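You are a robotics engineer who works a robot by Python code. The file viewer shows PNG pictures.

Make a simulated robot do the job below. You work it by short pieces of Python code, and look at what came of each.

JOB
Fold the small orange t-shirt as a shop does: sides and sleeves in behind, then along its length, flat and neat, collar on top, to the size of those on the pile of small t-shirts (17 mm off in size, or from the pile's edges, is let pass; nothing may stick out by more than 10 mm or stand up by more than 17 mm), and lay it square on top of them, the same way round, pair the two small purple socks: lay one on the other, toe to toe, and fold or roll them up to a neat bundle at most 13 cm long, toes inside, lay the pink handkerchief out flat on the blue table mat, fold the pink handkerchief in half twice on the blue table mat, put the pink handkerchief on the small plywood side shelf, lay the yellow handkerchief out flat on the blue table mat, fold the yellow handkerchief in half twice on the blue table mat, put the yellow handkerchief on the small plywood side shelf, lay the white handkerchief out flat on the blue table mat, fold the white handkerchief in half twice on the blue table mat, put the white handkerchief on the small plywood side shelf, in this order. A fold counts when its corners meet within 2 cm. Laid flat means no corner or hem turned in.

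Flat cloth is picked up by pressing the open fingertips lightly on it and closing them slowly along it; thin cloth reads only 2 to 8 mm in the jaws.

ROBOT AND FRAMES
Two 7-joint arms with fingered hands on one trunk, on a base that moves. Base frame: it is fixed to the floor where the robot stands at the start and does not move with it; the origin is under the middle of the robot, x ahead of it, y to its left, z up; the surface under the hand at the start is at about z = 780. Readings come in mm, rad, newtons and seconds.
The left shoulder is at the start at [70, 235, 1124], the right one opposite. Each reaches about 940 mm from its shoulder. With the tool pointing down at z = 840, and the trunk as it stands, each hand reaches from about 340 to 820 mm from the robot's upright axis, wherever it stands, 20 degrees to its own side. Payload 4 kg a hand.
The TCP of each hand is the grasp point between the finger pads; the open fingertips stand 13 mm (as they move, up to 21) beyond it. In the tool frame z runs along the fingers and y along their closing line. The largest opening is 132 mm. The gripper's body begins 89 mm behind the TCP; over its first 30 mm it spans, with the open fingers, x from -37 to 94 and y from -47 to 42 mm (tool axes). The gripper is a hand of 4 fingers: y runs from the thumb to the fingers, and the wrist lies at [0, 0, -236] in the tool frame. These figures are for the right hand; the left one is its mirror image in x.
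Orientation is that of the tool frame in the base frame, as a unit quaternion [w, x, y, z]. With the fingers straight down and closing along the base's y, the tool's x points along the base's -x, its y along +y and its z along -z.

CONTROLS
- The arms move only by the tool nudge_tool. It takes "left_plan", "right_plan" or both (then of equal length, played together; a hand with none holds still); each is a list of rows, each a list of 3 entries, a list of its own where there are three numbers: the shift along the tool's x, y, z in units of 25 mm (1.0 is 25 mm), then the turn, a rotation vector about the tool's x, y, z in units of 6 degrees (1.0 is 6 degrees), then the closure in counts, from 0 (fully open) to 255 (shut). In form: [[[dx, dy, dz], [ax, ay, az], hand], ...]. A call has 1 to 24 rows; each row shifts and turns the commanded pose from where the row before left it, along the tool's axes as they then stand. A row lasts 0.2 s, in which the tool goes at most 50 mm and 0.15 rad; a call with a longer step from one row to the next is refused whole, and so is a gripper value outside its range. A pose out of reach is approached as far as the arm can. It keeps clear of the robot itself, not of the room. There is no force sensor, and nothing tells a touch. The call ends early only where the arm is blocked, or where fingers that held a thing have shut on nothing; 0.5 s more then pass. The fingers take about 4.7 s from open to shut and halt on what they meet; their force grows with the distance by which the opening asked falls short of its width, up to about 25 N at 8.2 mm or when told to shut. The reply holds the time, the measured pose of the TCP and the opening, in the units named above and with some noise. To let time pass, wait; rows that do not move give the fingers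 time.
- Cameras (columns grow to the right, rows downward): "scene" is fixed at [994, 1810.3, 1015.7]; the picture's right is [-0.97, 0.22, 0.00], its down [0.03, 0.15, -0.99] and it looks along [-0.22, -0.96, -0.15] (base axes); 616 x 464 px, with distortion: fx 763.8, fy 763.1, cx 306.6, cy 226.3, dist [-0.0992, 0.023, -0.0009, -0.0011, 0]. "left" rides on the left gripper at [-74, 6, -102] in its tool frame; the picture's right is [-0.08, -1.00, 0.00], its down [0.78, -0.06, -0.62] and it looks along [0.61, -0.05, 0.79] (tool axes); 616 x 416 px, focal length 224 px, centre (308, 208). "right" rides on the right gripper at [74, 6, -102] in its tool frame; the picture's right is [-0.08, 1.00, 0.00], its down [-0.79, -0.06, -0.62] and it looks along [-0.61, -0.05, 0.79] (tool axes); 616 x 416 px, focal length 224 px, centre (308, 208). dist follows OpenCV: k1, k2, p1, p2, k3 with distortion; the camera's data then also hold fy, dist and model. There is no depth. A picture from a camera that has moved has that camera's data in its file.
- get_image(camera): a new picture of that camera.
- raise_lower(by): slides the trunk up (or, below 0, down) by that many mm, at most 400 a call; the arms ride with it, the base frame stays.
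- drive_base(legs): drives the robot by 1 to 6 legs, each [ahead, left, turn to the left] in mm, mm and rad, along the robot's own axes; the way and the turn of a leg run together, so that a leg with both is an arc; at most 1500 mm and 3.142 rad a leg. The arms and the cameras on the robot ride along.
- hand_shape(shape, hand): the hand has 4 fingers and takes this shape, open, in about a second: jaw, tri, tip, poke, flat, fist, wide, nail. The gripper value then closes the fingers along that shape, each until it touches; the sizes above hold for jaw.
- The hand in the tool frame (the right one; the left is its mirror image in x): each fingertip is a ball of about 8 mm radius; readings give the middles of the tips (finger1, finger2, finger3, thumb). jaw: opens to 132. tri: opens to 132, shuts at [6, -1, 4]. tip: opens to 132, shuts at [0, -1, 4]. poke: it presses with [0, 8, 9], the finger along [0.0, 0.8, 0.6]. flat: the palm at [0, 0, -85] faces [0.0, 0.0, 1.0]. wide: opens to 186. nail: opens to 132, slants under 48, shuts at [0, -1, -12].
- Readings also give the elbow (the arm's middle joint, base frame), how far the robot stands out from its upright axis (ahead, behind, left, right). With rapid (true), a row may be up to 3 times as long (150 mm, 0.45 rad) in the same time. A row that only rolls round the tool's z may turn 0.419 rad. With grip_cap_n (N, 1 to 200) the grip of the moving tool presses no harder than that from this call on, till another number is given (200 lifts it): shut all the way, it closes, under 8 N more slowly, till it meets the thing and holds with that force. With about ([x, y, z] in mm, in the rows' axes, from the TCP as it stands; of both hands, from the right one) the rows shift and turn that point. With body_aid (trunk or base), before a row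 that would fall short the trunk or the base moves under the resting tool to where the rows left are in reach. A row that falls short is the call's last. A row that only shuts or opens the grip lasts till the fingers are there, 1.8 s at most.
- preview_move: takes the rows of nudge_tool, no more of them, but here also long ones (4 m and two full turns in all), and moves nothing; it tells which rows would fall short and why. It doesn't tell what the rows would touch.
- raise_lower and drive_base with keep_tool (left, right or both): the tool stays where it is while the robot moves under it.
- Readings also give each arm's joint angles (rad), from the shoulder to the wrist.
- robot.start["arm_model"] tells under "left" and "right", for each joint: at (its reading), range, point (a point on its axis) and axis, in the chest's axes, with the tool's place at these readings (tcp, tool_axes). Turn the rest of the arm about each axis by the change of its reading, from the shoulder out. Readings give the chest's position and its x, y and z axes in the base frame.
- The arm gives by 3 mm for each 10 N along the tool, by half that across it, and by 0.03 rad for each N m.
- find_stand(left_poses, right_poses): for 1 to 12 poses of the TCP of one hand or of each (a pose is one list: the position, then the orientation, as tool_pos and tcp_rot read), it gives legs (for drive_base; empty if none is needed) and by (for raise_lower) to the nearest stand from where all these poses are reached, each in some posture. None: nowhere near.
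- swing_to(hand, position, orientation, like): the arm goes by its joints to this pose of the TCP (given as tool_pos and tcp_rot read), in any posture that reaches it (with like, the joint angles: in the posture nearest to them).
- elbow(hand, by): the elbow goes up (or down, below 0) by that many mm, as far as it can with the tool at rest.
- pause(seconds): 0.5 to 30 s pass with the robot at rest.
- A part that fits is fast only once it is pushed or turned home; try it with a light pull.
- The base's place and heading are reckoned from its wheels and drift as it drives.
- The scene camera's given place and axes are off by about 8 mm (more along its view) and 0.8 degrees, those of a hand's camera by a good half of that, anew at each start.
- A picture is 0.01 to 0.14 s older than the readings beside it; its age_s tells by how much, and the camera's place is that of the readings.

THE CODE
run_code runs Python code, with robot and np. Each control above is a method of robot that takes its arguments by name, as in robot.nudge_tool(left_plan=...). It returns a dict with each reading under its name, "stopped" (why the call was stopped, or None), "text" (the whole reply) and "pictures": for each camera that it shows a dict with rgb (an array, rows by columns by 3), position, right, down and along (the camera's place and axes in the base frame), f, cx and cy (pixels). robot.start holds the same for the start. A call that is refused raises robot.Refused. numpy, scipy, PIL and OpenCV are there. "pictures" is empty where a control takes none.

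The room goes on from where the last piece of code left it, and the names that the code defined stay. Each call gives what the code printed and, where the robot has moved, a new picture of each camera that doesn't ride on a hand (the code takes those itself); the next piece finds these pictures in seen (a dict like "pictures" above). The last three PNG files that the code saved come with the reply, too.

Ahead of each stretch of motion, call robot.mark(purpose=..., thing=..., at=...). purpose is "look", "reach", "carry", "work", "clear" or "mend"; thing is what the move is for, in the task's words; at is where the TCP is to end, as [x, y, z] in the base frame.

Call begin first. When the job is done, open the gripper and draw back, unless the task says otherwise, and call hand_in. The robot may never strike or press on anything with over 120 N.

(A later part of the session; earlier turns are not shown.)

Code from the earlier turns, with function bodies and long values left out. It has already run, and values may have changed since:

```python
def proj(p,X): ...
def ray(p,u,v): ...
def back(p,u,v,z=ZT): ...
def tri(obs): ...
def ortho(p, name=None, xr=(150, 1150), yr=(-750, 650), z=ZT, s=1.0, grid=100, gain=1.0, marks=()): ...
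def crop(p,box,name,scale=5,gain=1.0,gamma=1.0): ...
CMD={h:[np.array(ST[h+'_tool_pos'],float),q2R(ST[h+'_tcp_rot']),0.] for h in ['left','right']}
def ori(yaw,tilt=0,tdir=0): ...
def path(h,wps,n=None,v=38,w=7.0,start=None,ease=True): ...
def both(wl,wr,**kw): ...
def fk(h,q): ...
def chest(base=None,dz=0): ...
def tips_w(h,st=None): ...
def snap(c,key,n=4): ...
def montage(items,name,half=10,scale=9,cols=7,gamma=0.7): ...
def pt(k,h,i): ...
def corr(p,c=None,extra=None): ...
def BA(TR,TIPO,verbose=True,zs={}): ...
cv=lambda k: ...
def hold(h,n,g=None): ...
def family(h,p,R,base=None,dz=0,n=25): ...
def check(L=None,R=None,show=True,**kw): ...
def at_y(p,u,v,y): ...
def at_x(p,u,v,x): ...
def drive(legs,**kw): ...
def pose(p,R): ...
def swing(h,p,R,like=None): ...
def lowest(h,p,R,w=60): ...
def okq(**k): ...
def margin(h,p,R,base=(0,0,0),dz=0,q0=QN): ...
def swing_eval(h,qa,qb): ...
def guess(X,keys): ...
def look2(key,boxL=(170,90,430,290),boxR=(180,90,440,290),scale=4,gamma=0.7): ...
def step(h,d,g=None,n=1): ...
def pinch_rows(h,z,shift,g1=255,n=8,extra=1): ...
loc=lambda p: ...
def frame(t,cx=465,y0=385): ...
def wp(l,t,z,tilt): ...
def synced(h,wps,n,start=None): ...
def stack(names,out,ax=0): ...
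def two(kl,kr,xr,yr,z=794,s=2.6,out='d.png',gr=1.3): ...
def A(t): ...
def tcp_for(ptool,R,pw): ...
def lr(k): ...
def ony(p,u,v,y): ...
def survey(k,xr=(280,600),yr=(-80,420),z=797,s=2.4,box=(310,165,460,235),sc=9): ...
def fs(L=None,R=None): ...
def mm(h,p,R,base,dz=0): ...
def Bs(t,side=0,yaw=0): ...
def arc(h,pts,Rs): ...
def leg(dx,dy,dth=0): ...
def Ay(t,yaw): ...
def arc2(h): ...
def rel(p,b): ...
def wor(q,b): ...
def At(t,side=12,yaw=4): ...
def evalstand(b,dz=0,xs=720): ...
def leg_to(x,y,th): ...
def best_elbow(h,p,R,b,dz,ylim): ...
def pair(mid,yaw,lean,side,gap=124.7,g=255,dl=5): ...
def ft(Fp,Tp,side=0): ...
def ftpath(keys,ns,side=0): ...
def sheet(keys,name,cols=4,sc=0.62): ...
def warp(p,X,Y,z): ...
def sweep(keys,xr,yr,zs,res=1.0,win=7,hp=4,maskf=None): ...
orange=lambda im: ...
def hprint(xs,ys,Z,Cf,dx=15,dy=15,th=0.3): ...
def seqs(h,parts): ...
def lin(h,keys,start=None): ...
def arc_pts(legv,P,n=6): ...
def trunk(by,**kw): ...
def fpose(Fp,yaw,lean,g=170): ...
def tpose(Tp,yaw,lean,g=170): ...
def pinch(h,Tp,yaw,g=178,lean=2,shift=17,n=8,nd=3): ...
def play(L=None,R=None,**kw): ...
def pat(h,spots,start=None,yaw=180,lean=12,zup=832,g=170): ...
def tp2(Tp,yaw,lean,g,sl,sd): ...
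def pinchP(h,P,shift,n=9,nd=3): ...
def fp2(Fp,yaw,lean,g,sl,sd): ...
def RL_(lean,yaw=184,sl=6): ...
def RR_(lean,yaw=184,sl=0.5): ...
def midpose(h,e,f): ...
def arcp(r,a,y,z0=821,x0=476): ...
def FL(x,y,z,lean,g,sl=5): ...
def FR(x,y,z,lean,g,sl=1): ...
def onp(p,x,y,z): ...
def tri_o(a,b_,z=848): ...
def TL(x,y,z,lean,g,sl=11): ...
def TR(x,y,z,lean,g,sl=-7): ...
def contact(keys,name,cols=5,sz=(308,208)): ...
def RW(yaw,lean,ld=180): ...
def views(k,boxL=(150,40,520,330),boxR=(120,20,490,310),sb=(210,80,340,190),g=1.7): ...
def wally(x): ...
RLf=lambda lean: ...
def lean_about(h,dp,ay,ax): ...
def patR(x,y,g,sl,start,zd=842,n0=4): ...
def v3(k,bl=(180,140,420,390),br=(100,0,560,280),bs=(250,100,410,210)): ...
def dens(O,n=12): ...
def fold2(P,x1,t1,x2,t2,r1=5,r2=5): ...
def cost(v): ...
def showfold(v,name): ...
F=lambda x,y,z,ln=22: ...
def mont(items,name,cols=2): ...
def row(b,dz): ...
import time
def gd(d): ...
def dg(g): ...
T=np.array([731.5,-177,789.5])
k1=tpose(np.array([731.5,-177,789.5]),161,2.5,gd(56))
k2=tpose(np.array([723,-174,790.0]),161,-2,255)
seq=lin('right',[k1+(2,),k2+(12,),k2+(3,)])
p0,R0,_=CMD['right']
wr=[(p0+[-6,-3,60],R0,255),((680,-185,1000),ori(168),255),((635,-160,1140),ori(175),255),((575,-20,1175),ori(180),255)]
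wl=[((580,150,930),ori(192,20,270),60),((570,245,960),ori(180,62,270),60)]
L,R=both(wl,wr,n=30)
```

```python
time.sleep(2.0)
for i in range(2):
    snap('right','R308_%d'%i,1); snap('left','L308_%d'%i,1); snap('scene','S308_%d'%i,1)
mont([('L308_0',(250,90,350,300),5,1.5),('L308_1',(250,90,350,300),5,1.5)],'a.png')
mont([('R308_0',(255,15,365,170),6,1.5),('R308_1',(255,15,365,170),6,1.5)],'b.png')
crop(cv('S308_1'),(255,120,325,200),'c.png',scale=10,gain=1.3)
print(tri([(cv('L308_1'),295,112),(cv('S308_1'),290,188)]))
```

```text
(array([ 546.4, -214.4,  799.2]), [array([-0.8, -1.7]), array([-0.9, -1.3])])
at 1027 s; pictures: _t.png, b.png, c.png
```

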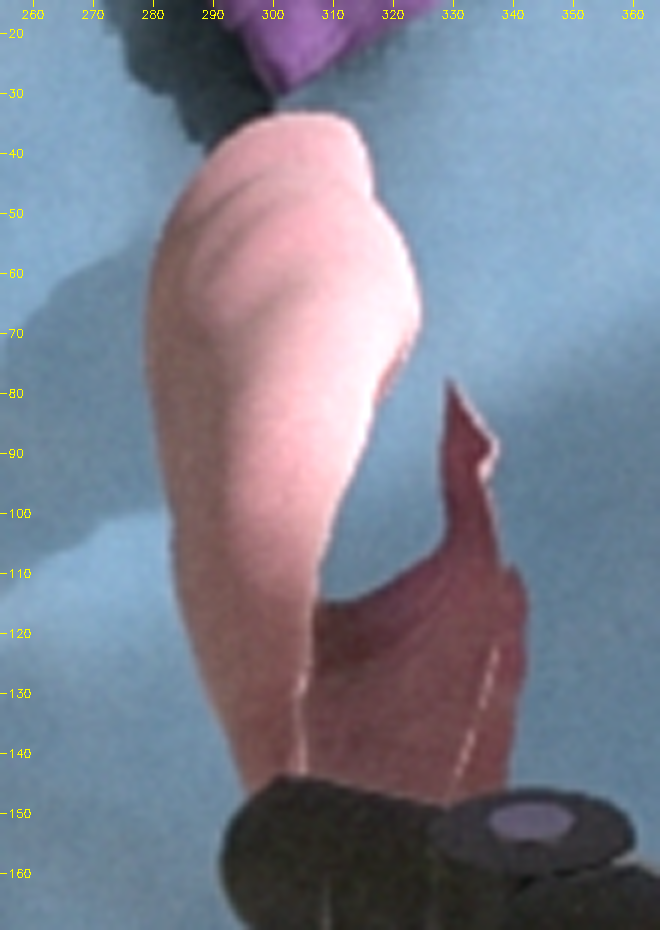

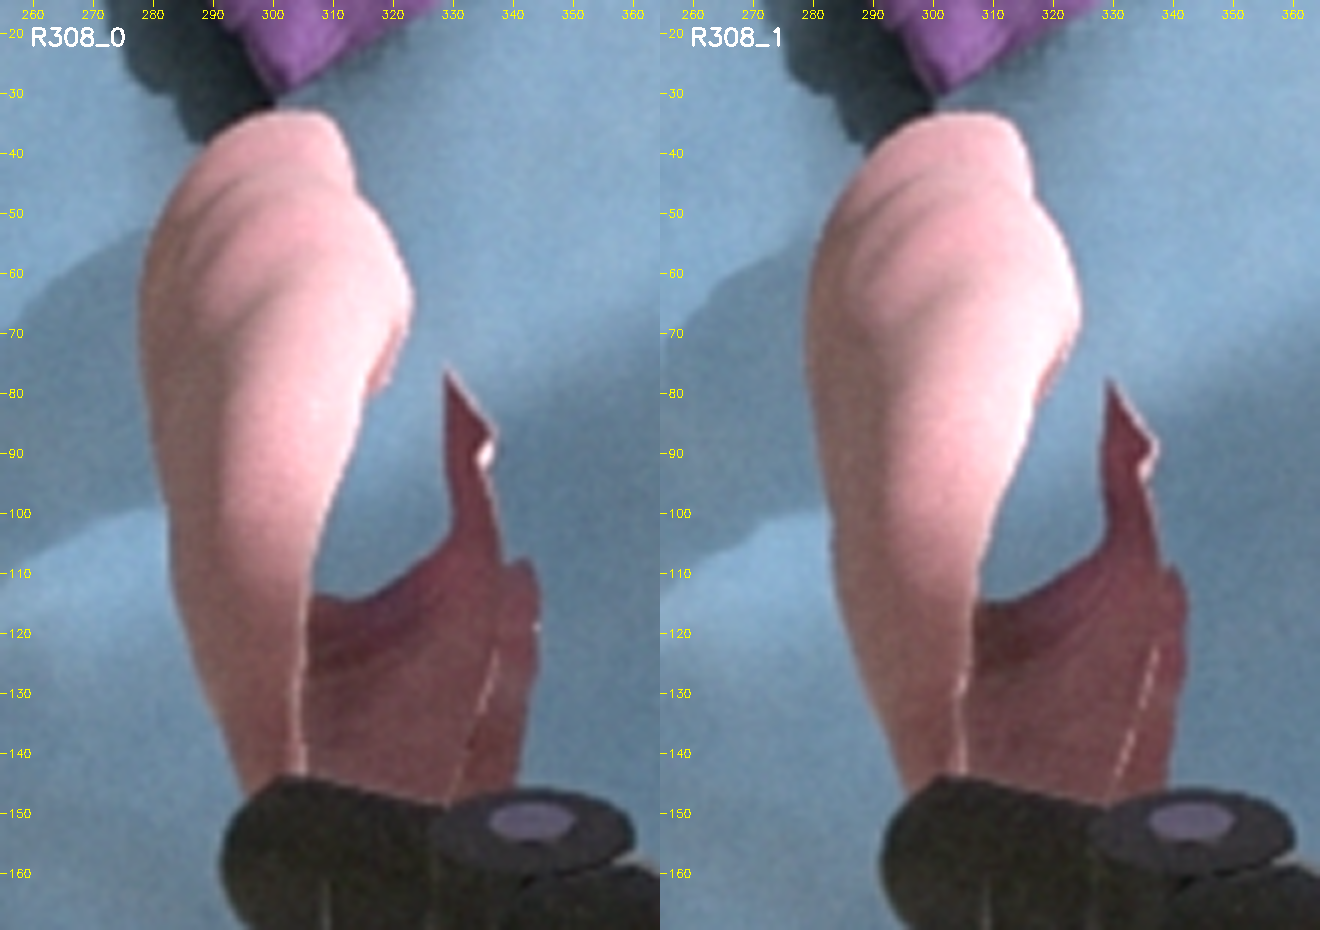

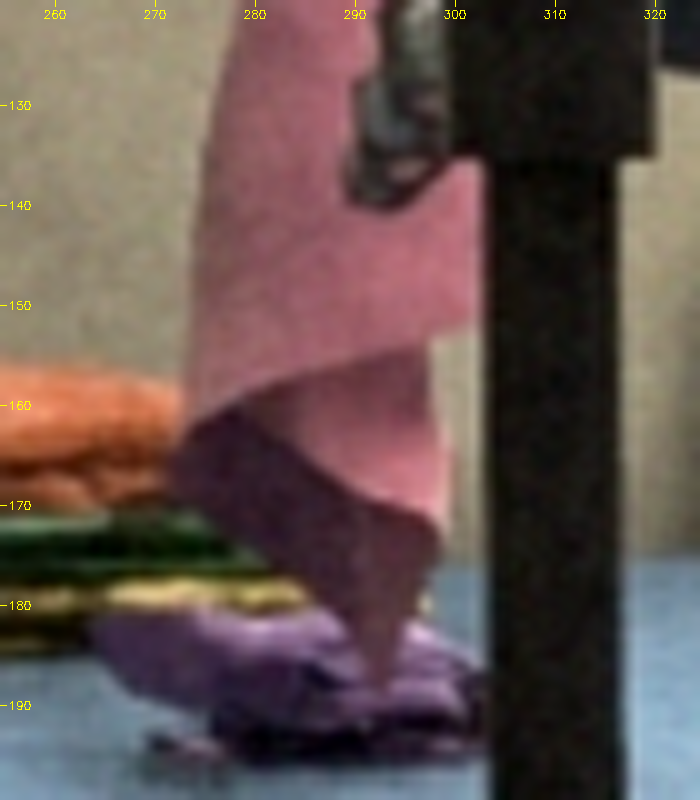

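```python
snap('right','R309',1); snap('left','L309',1); snap('scene','S309',1)
crop(cv('L309'),(255,100,345,220),'a.png',scale=9,gain=1.6)
p=cv('R309')
for z in (860,880,900,920,940):
    X=back(p,329.5,77,z); print(X,proj(cv('L309'),X),proj(cv('S309'),X))
crop(p,(255,15,365,170),'b.png',scale=6,gain=1.5)
```

```text
[536.6 -34.5 860. ] [283.8 120.9] [308.1 169.7]
[538.1 -37.3 880. ] [284.2 133.3] [307.1 161.6]
[539.5 -40.1 900. ] [284.6 145.2] [306.2 153.6]
[541.  -42.8 920. ] [285.  156.8] [305.3 145.5]
[542.4 -45.6 940. ] [285.3 168.1] [304.4 137.5]
at 1030 s; pictures: a.png, b.png
```

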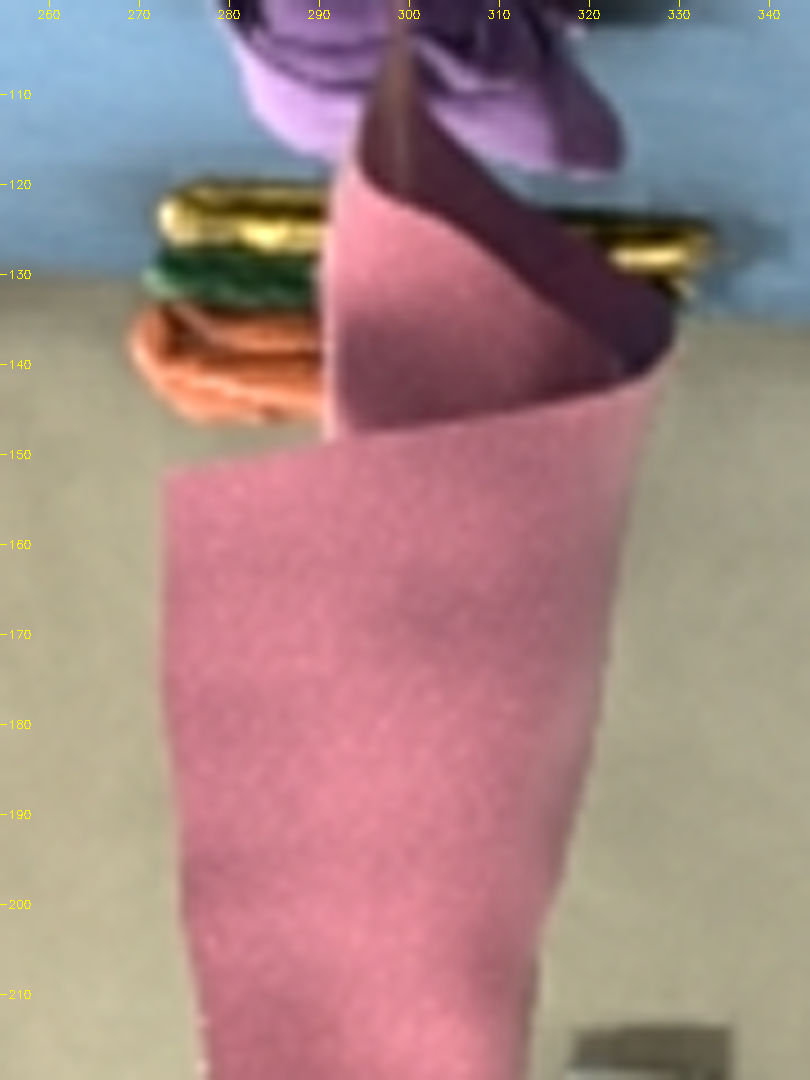

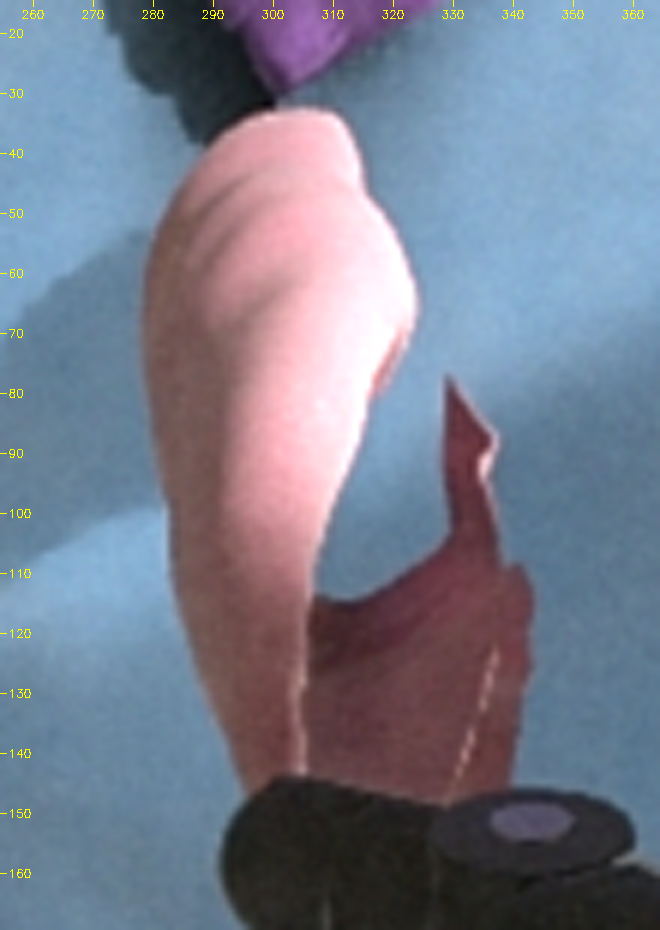

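```python
L_,R_,S_=cv('L309'),cv('R309'),cv('S309')
print('low',tri([(L_,299,102),(R_,329.5,77),(S_,292,190)]))
def along(p,u,v,ds,others):
    d=ray(p,u,v)
    for t in ds:
        X=np.array(p['position'])+d*t; print(np.round(X),[np.round(proj(o,X),1) for o in others])
along(L_,273,152.5,range(300,420,15),[R_,S_])
print()
along(L_,300,147.5,range(300,420,15),[R_,S_])
print()
along(L_,329,138,range(330,450,15),[R_,S_])
```

```text
low (array([557.5, -34.7, 819.7]), [array([-1.8, -5.1]), array([-13.3,  -2.7]), array([ 8.1, -4. ])])
[534.  76. 921.] [array([334.2, 155.4]), array([320.3, 147.7])]
[532.  62. 920.] [array([335.3, 147. ]), array([319.4, 147.7])]
[530.  47. 919.] [array([336.4, 138.2]), array([318.6, 147.7])]
[528.  32. 918.] [array([337.6, 129. ]), array([317.8, 147.7])]
[526.  17. 917.] [array([338.8, 119.3]), array([316.9, 147.7])]
[525.   2. 916.] [array([340.1, 109.1]), array([316.1, 147.7])]
[523. -13. 916.] [array([341.5,  98.5]), array([315.3, 147.7])]
[521. -28. 915.] [array([342.9,  87.2]), array([314.6, 147.8])]

[568.  75. 912.] [array([314.3, 153.7]), array([306. , 151.7])]
[568.  60. 911.] [array([314. , 145.3]), array([304.6, 151.9])]
[568.  45. 909.] [array([313.6, 136.5]), array([303.2, 152.1])]
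[568.  30. 908.] [array([313.2, 127.4]), array([301.7, 152.3])]
[567.  15. 907.] [array([312.7, 117.8]), array([300.4, 152.4])]
[567.   0. 905.] [array([312.3, 107.8]), array([299. , 152.6])]
[567. -15. 904.] [array([311.8,  97.4]), array([297.7, 152.8])]
[567. -30. 903.] [array([311.4,  86.4]), array([296.3, 152.9])]

[607.  49. 894.] [array([291.1, 136.9]), array([287.3, 159.1])]
[609.  34. 892.] [array([289.2, 128.2]), array([285.3, 159.5])]
[611.  19. 890.] [array([287.3, 119.2]), array([283.3, 160. ])]
[613.   4. 888.] [array([285.3, 109.7]), array([281.3, 160.4])]
[614. -10. 886.] [array([283.2,  99.9]), array([279.4, 160.8])]
[616. -25. 884.] [array([281. ,  89.7]), array([277.5, 161.2])]
[618. -40. 882.] [array([278.7,  79.1]), array([275.7, 161.6])]
[619. -55. 880.] [array([276.4,  68. ]), array([273.8, 162. ])]
at 1030 s; pictures: none, as the robot has not moved
```

```python
wr=[((575,-20,1175),ori(105),255)]
wl=[((545,110,945),ori(204,72,294),150)]
L,R=both(wl,wr,n=18)
robot.mark(purpose='reach',thing='pink handkerchief',at=[545,110,945])
play(L=L,R=R)
robot.pause(seconds=3)
def s3(k,n=1):
    snap('right','R'+k,n); snap('left','L'+k,n); snap('scene','S'+k,n)
s3('310'); lr('310')
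crop(cv('S310'),(240,100,340,200),'a.png',scale=8,gain=1.3)
```

```text
left pos [545.1 111.2 944.8] err [ 0.1  1.2 -0.2] rot err deg [-0.   0.   0.1] w 54.6 g 150 
   q [1.178, 1.115, -1.613, 2.016, -0.112, 0.192, -0.426] elbow [212.0, 568.2, 1138.9] 
   tips [[-22.6, 35.4, 4.7], [1.0, 35.0, 5.4], [23.3, 34.8, 4.9], [-0.3, -37.5, 2.9]]
right pos [ 573.3  -18.4 1175.7] err [-1.7  1.6  0.7] rot err deg [-0.3 -0.  -0.1] w 1.0 g 255 
   q [2.482, 0.058, -2.255, 1.314, -1.295, 1.005, 0.846] elbow [300.1, -194.0, 1472.0] 
   tips [[23.8, 0.5, 1.6], [0.6, 9.8, 5.5], [-23.4, 1.1, 2.0], [-0.8, -6.2, 0.4]]
t 1033.9 base [-7.8, 25.6, 0.033] chest [9.7, 29.0, 1210.0] stopped None
at 1039 s; pictures: scene, lr.png, a.png
```

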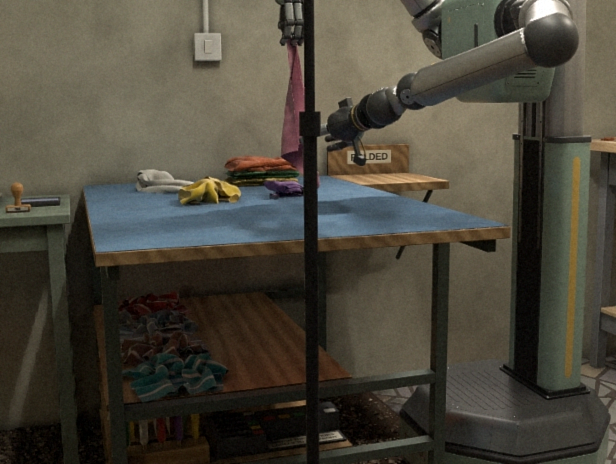

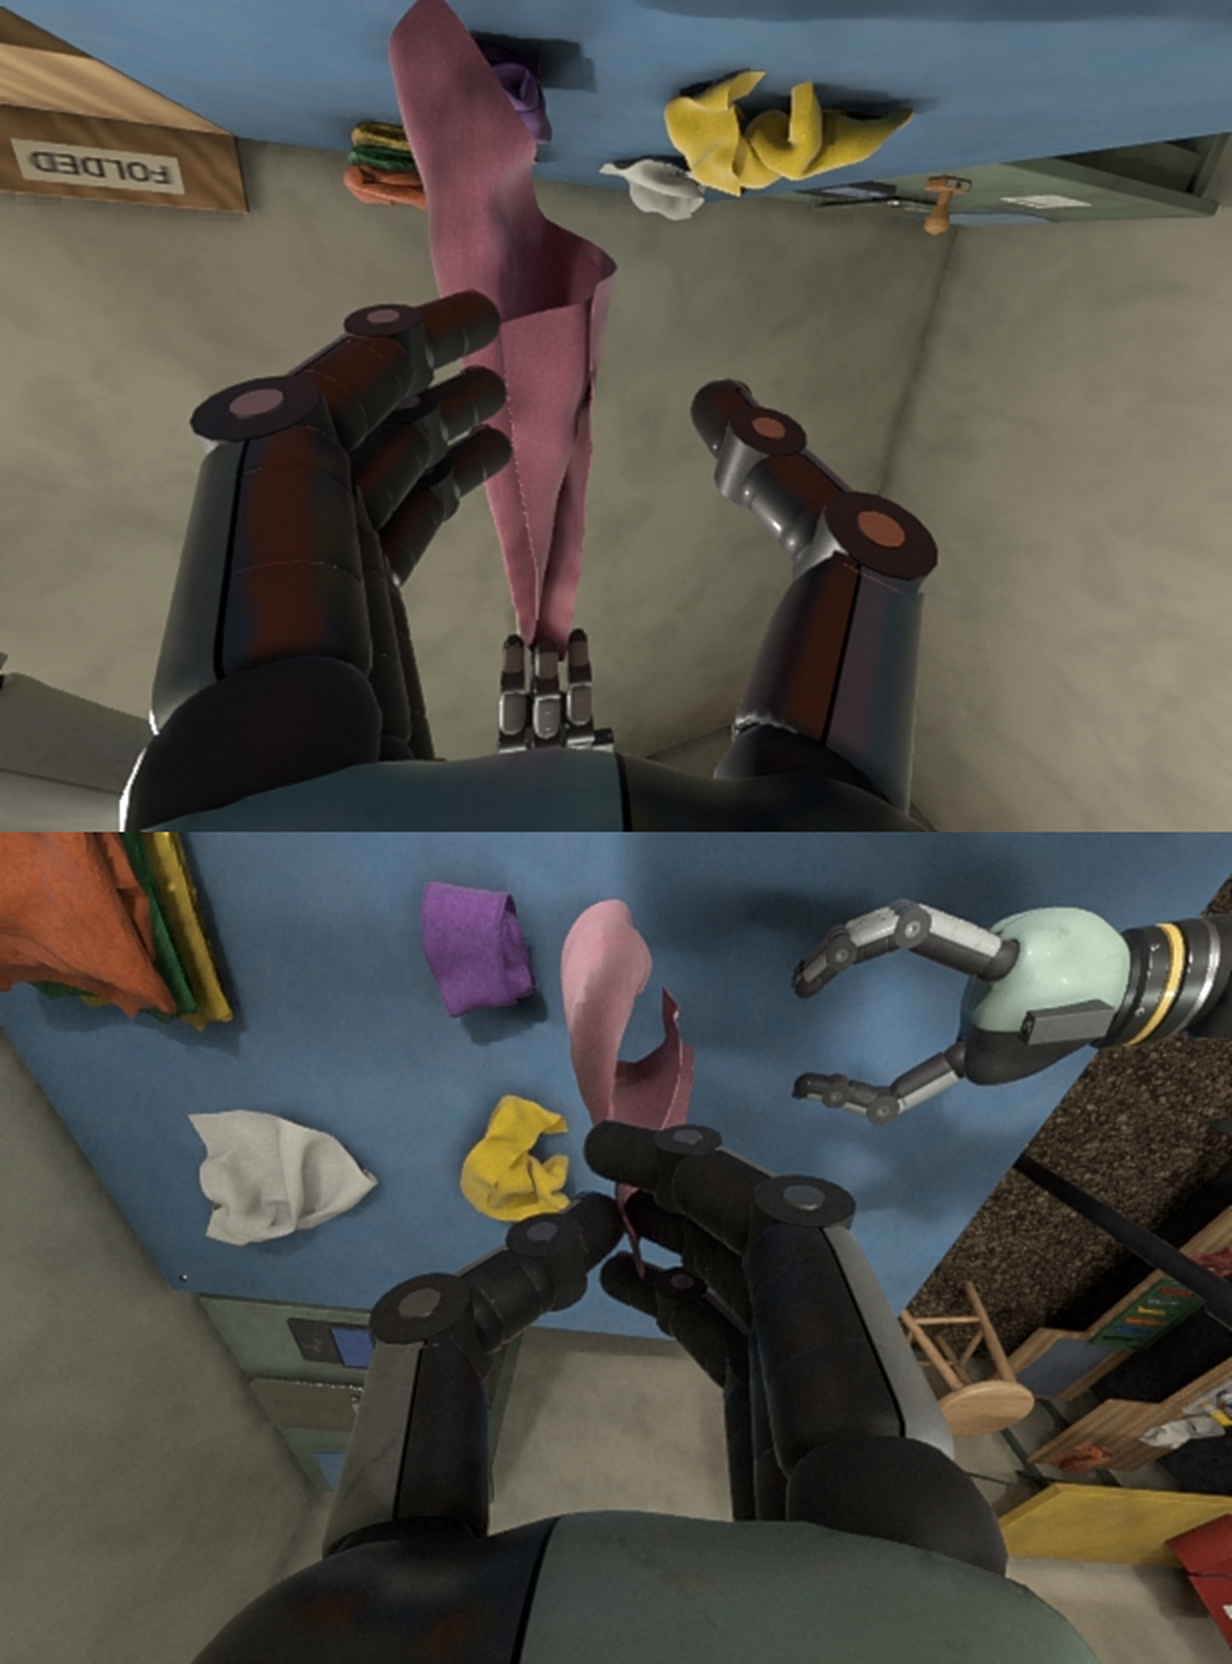

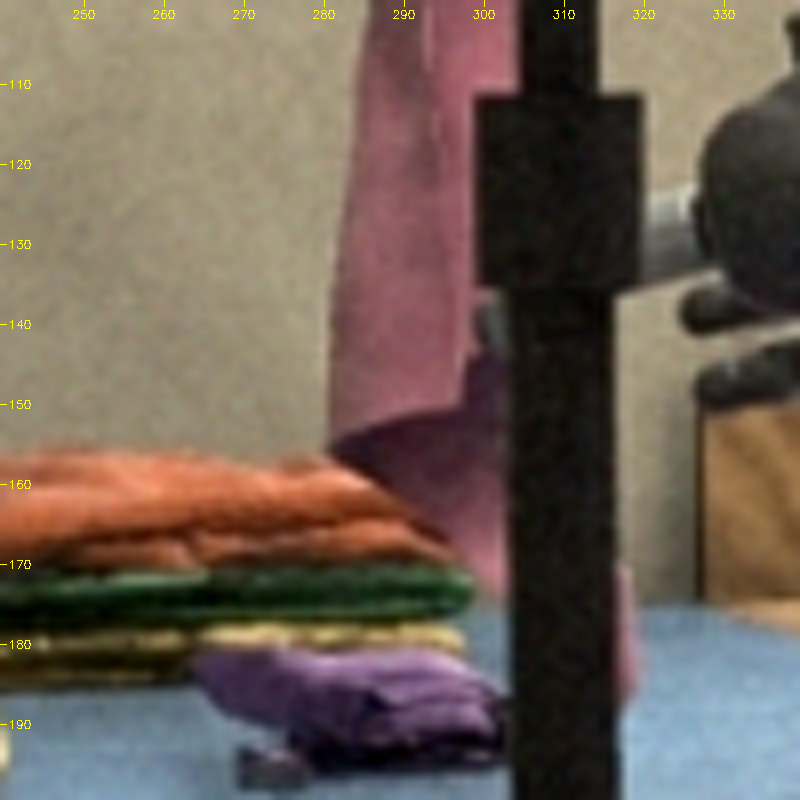

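```python
time.sleep(2); s3('311')
crop(cv('L311'),(215,90,335,230),'a.png',scale=8,gain=1.6)
crop(cv('R311'),(290,60,370,160),'b.png',scale=10,gain=1.7)
L_,R_,S_=cv('L311'),cv('R311'),cv('S311')
along(L_,250,161,range(170,260,10),[R_,S_])
print()
along(L_,290,152,range(170,260,10),[R_,S_])
```

```text
[529.  58. 928.] [array([369.5,  76.5]), array([320.3, 144.1])]
[531.  48. 929.] [array([362.5,  76.7]), array([318.4, 143.3])]
[533.  38. 931.] [array([355.5,  76.9]), array([316.6, 142.5])]
[535.  29. 932.] [array([348.4,  77.1]), array([314.8, 141.7])]
[537.  19. 934.] [array([341.2,  77.3]), array([313. , 140.9])]
[539.   9. 936.] [array([334.1,  77.5]), array([311.2, 140.1])]
[541.  -0. 937.] [array([326.8,  77.7]), array([309.5, 139.4])]
[543. -10. 939.] [array([319.5,  77.8]), array([307.7, 138.6])]
[545. -20. 940.] [array([312.2,  78. ]), array([306. , 137.8])]

[556.  65. 920.] [array([366.1,  97.8]), array([309.7, 147.9])]
[560.  56. 921.] [array([359.4,  99.2]), array([307.3, 147.2])]
[564.  46. 922.] [array([352.8, 100.6]), array([304.9, 146.6])]
[567.  37. 923.] [array([346.2, 102. ]), array([302.5, 146. ])]
[571.  28. 924.] [array([339.6, 103.4]), array([300.1, 145.4])]
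[574.  19. 925.] [array([333. , 104.8]), array([297.8, 144.8])]
[578.   9. 927.] [array([326.4, 106.2]), array([295.4, 144.2])]
[582.   0. 928.] [array([319.8, 107.6]), array([293.1, 143.6])]
[585.  -9. 929.] [array([313.2, 109. ]), array([290.9, 143.1])]
at 1043 s; pictures: a.png, b.png
```

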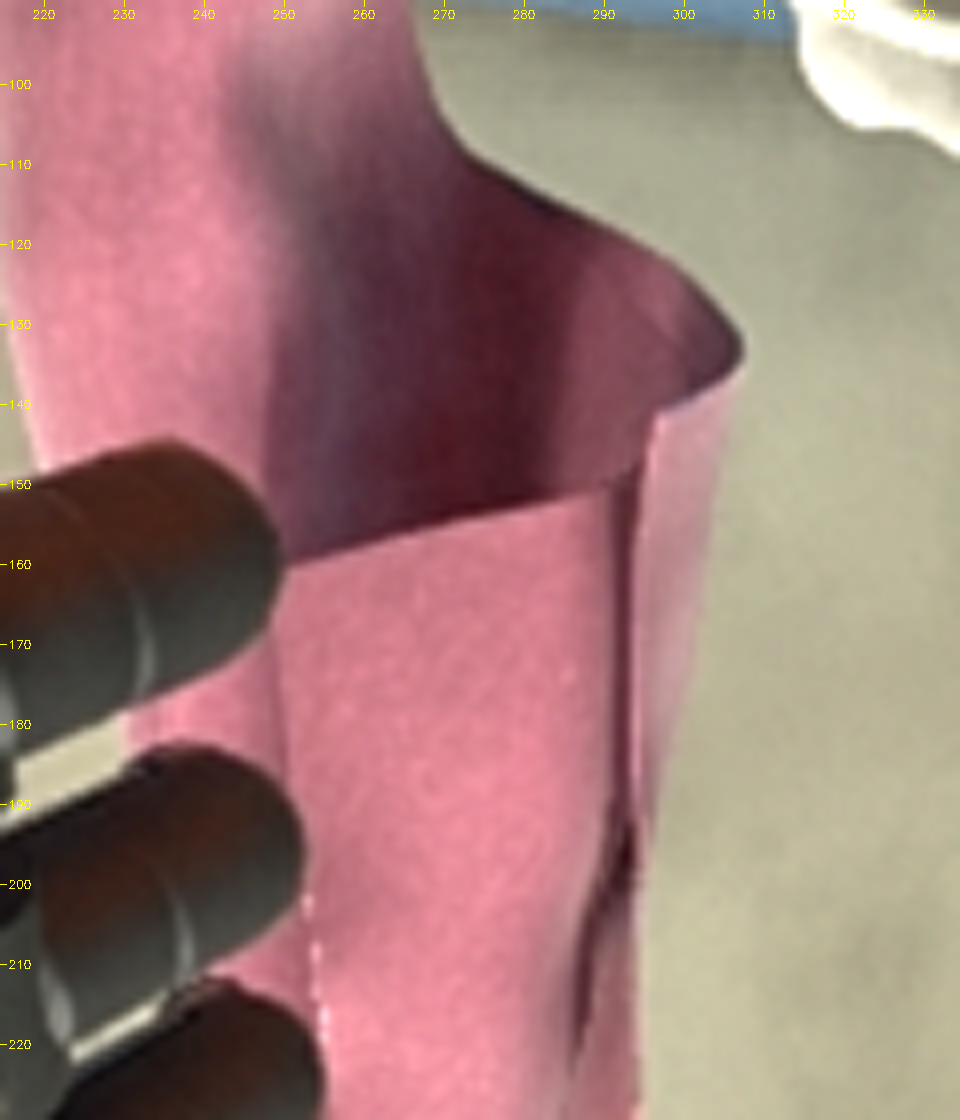

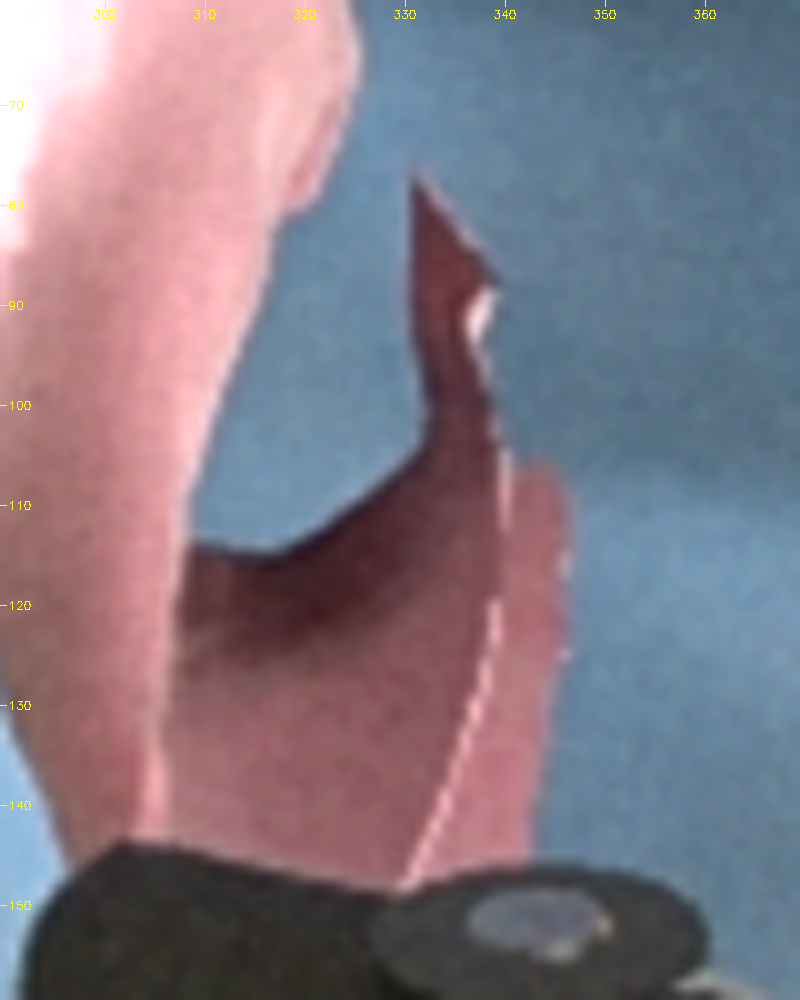

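```python
def pts(p,uvs,zs):
    for (u,v),z in zip(uvs,zs): print((u,v),back(p,u,v,z))
along(L_,296.5,141.5,range(170,240,10),[R_,S_]); print()
along(L_,307,133,range(190,280,15),[R_,S_]); print()
along(L_,294,147,range(210,280,15),[R_,S_]); print()
along(L_,272,109,range(230,310,15),[R_,S_])
ortho(R_,'a.png',xr=(490,640),yr=(-90,70),z=925,s=6,grid=25,gain=1.7)
crop(S_,(270,110,330,195),'b.png',scale=10,gain=1.4)
```

```text
[561.  66. 912.] [array([364.7,  99.8]), array([308.1, 151.2])]
[565.  57. 913.] [array([358.2, 101.3]), array([305.6, 150.7])]
[568.  48. 914.] [array([351.7, 102.8]), array([303.1, 150.3])]
[572.  38. 914.] [array([345.2, 104.3]), array([300.6, 149.9])]
[576.  29. 915.] [array([338.7, 105.7]), array([298.1, 149.4])]
[580.  20. 916.] [array([332.3, 107.2]), array([295.7, 149. ])]
[584.  11. 916.] [array([325.9, 108.6]), array([293.3, 148.6])]

[576.  51. 907.] [array([351.3, 107.1]), array([300.3, 153.5])]
[582.  37. 907.] [array([341.9, 109.5]), array([296.4, 153. ])]
[589.  23. 907.] [array([332.6, 112. ]), array([292.6, 152.6])]
[595.  10. 908.] [array([323.4, 114.4]), array([288.7, 152.2])]
[601.  -4. 908.] [array([314.2, 116.7]), array([285. , 151.8])]
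[608. -17. 908.] [array([305.2, 119.1]), array([281.3, 151.4])]

[574.  29. 920.] [array([339.2, 105.1]), array([298.9, 147.4])]
[580.  15. 921.] [array([329.4, 107.3]), array([295.3, 146.6])]
[585.   1. 922.] [array([319.7, 109.5]), array([291.7, 145.8])]
[591. -13. 924.] [array([310.1, 111.6]), array([288.2, 145.1])]
[597. -27. 925.] [array([300.4, 113.8]), array([284.8, 144.4])]

[561.   3. 889.] [array([323.4,  87.8]), array([301.8, 159.5])]
[565. -12. 888.] [array([313.9,  88.6]), array([298.8, 159.5])]
[570. -26. 887.] [array([304.5,  89.5]), array([295.8, 159.5])]
[574. -41. 886.] [array([295.2,  90.3]), array([292.8, 159.5])]
[578. -55. 885.] [array([285.9,  91.2]), array([289.9, 159.5])]
[583. -69. 884.] [array([276.7,  92. ]), array([287. , 159.5])]
at 1043 s; pictures: a.png, b.png
```

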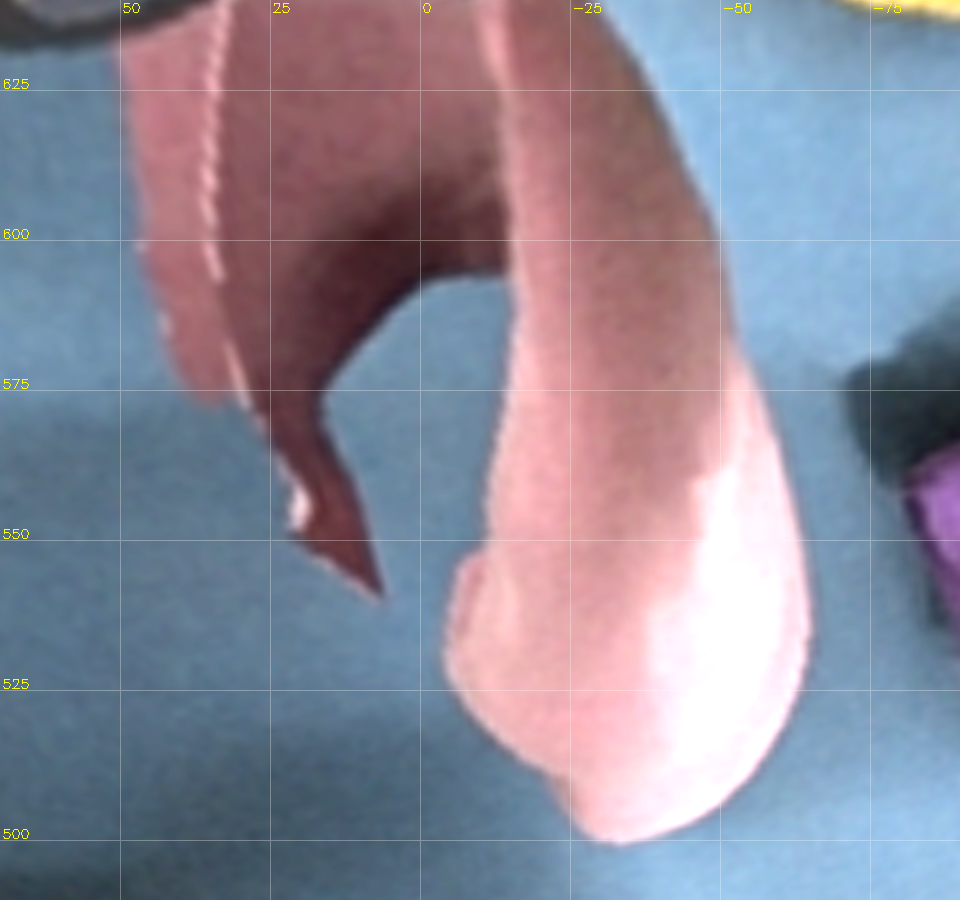

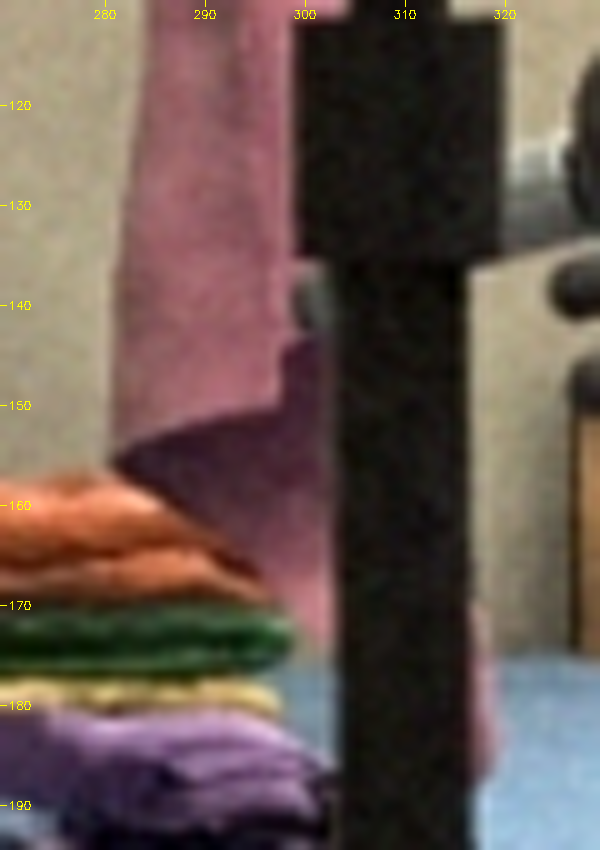

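```python
def fR(P,R,g): return (np.array(P,float)-R.apply([0,dg(g)/2-0.7,5.0]),R,g)
def tR(P,R,g): return (np.array(P,float)-R.apply([0,-dg(g)/2-0.7,3.8]),R,g)
RL=ori(208,78,298); g=gd(52)
wl=[fR((540,48,935),RL,g),fR((566,27,933),RL,g)]
robot.mark(purpose='reach',thing='pink handkerchief',at=[float(x) for x in wl[-1][0]])
play(L=path('left',wl,n=12))
print(tips_w('left'))
s3('312'); 
crop(cv('L312'),(190,60,400,260),'a.png',scale=5,gain=1.6)
crop(cv('R312'),(290,50,410,170),'b.png',scale=8,gain=1.7)
```

```text
left pos [586.4  44.1 934. ] err [ 0.4  0.9 -0. ] rot err deg [ 0.2  0.1 -0.1] w 35.3 g 189.3181818181818 
   q [1.094, 0.894, -1.602, 1.887, 0.044, 0.082, -0.447] elbow [261.0, 523.0, 1098.1] 
   tips [[-23.1, 25.1, 5.3], [0.0, 26.6, 6.0], [22.3, 24.6, 5.3], [0.0, -27.2, 3.4]]
t 1046.5 base [-7.8, 25.6, 0.033] chest [9.9, 28.6, 1211.3] stopped None
[[564.4  32.1 910.3]
 [565.6  26.5 932.8]
 [569.3  23.8 954.7]
 [612.   53.9 933.3]]
at 1048 s; pictures: scene, a.png, b.png
```

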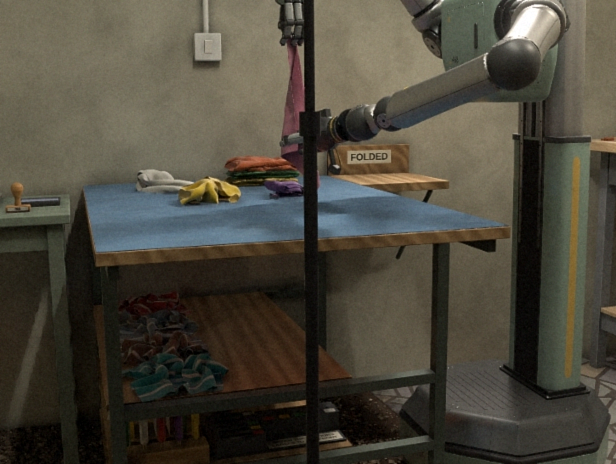

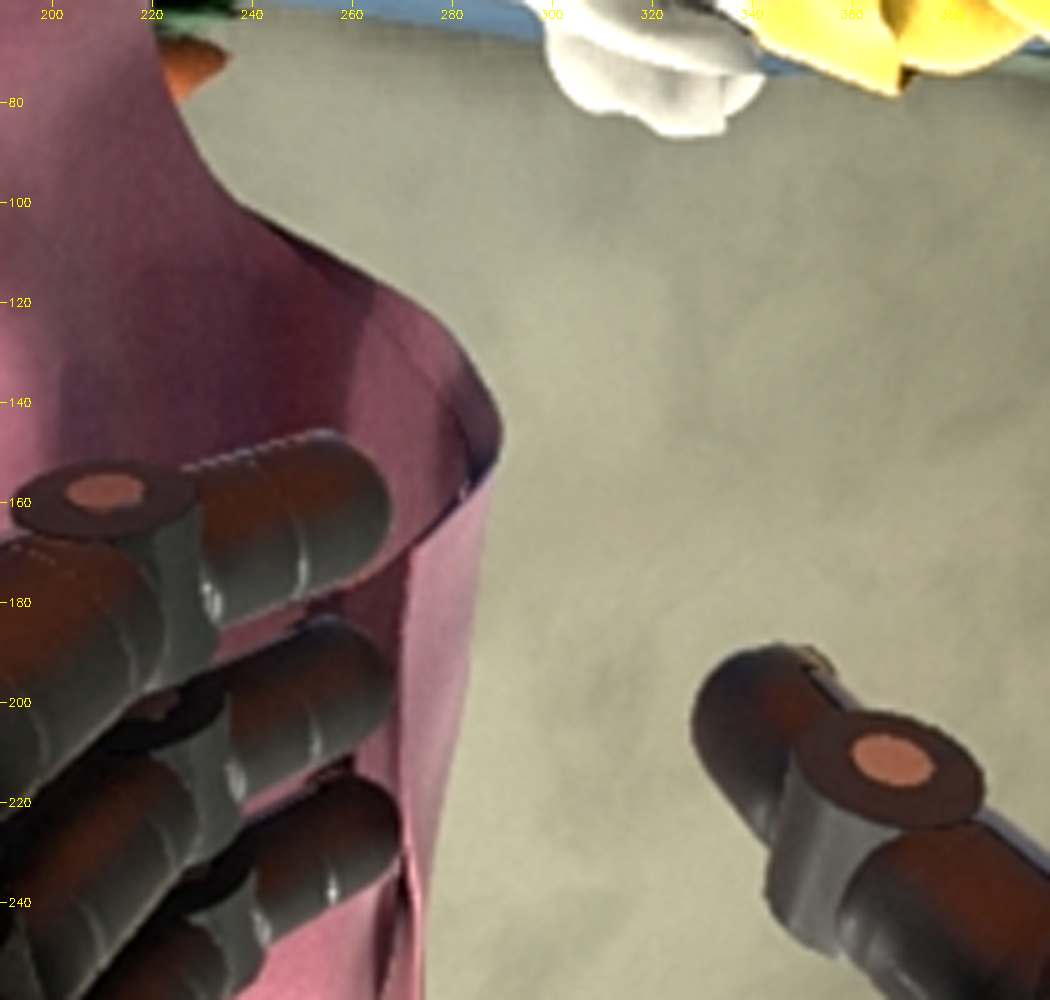

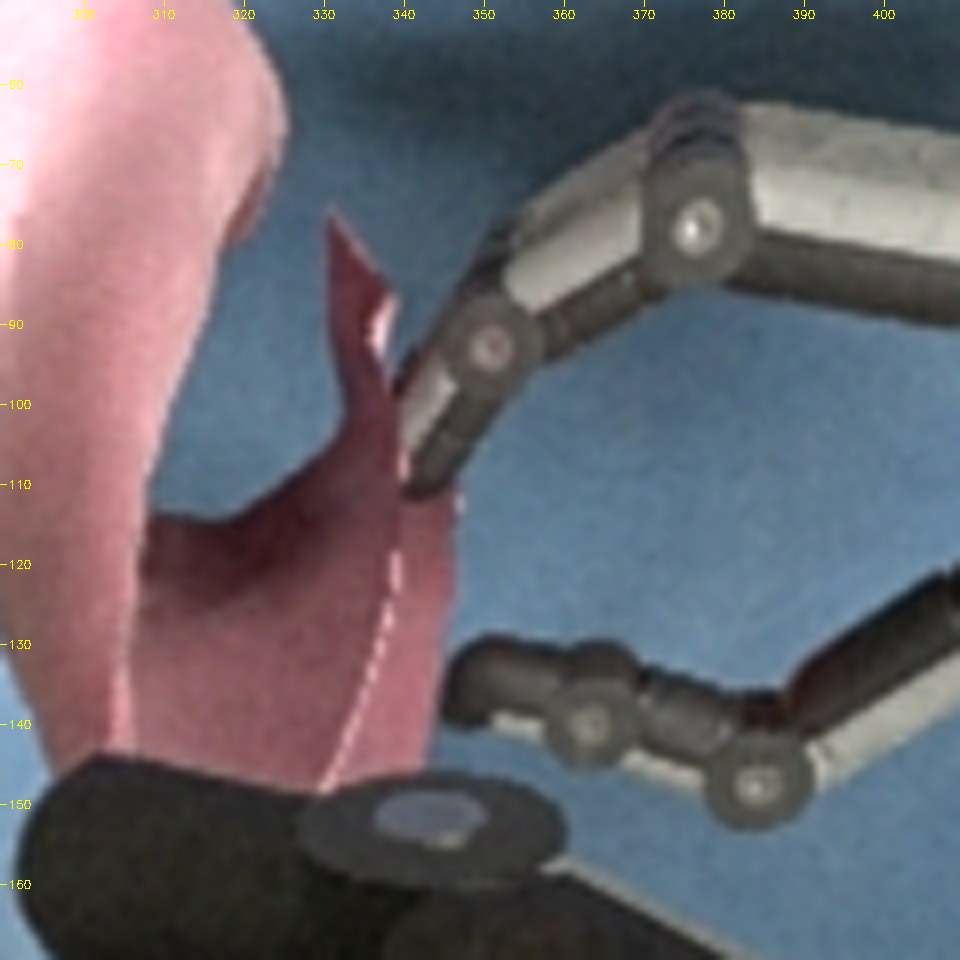

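```python
wl=[fR((576,19,932),RL,g),fR((584,9,932),RL,g)]
robot.mark(purpose='reach',thing='pink handkerchief',at=[float(x) for x in wl[-1][0]])
play(L=path('left',wl,n=6))
print(tips_w('left'))
s3('313'); 
crop(cv('L313'),(190,80,400,280),'a.png',scale=5,gain=1.6)
crop(cv('R313'),(290,50,410,170),'b.png',scale=8,gain=1.7)
```

```text
left pos [604.   26.9 932.7] err [-0.   1.7 -0.3] rot err deg [ 0.2  0.1 -0.1] w 35.3 g 189.3181818181818 
   q [1.101, 0.826, -1.59, 1.822, 0.031, 0.077, -0.435] elbow [277.0, 507.1, 1092.9] 
   tips [[-23.1, 25.1, 5.3], [0.0, 26.6, 6.0], [22.3, 24.6, 5.3], [0.0, -27.2, 3.4]]
t 1050.7 base [-7.8, 25.6, 0.033] chest [10.1, 28.5, 1211.2] stopped None
[[582.   14.9 909. ]
 [583.2   9.3 931.5]
 [586.9   6.6 953.4]
 [629.6  36.7 932. ]]
at 1052 s; pictures: scene, a.png, b.png
```

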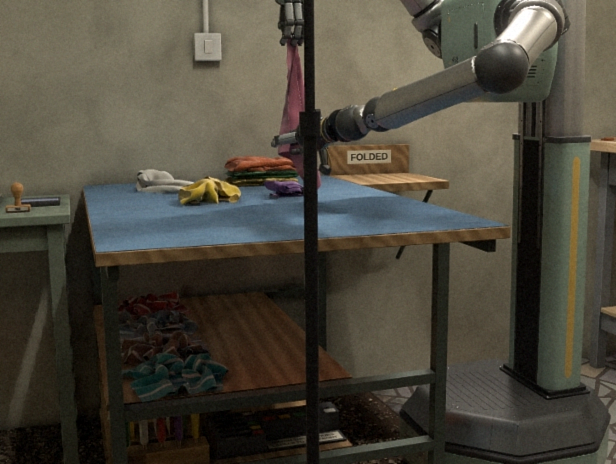

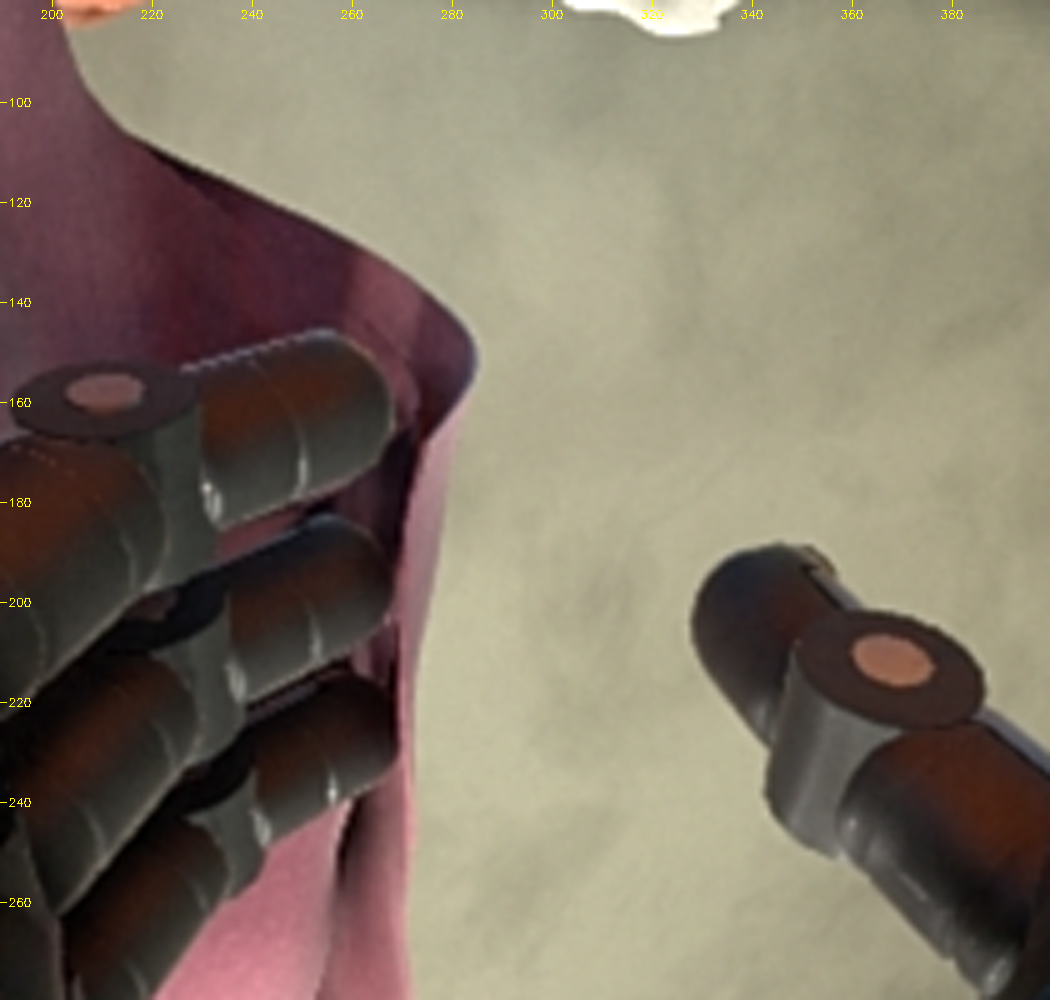

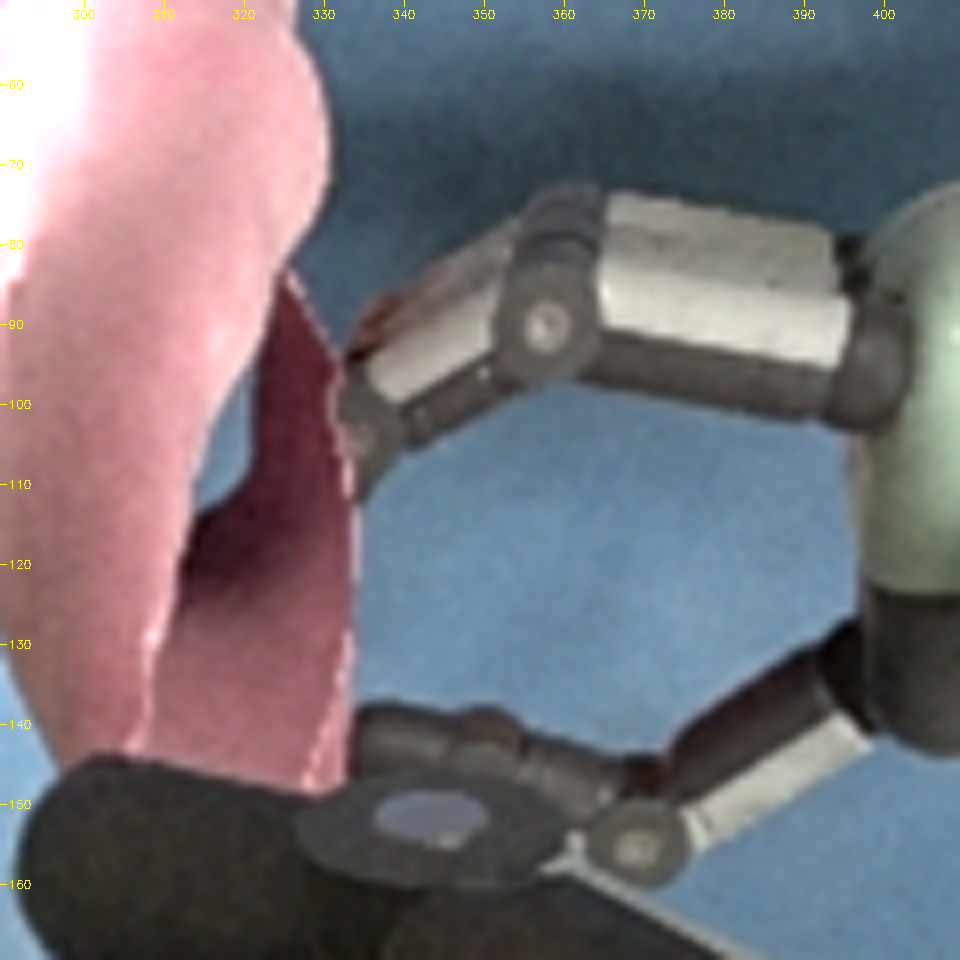

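```python
F=np.array([584,9,932.])
keys=[]
for i in range(1,7):
    yw=208-36*i/6; keys.append(fR(F,ori(yw,78,yw+90),g)+(1,))
RL2=ori(172,78,262)
keys.append(fR(F,RL2,gd(28))+(6,))
robot.mark(purpose='reach',thing='pink handkerchief',at=[float(x) for x in keys[-1][0]])
play(L=lin('left',keys))
print(tips_w('left'))
s3('314'); 
crop(cv('L314'),(200,80,400,280),'a.png',scale=5,gain=1.6)
crop(cv('R314'),(290,50,410,170),'b.png',scale=8,gain=1.7)
```

```text
left pos [598.7  13.4 933.3] err [0.8 1.4 0.3] rot err deg [-0.2  0.1  0.1] w 12.9 g 235.68181818181816 
   q [1.312, 0.567, -1.714, 1.274, -0.227, 0.942, -0.552] elbow [348.1, 435.1, 1126.0] 
   tips [[-23.5, 13.6, 5.0], [0.1, 12.8, 5.1], [22.9, 14.4, 4.9], [-1.1, -15.8, 2.9]]
t 1056.0 base [-7.7, 25.6, 0.033] chest [10.5, 28.5, 1211.1] stopped None
[[585.2  15.2 909.3]
 [585.3  10.2 932.4]
 [583.2   6.  954.7]
 [614.    8.6 931.6]]
at 1058 s; pictures: scene, a.png, b.png
```

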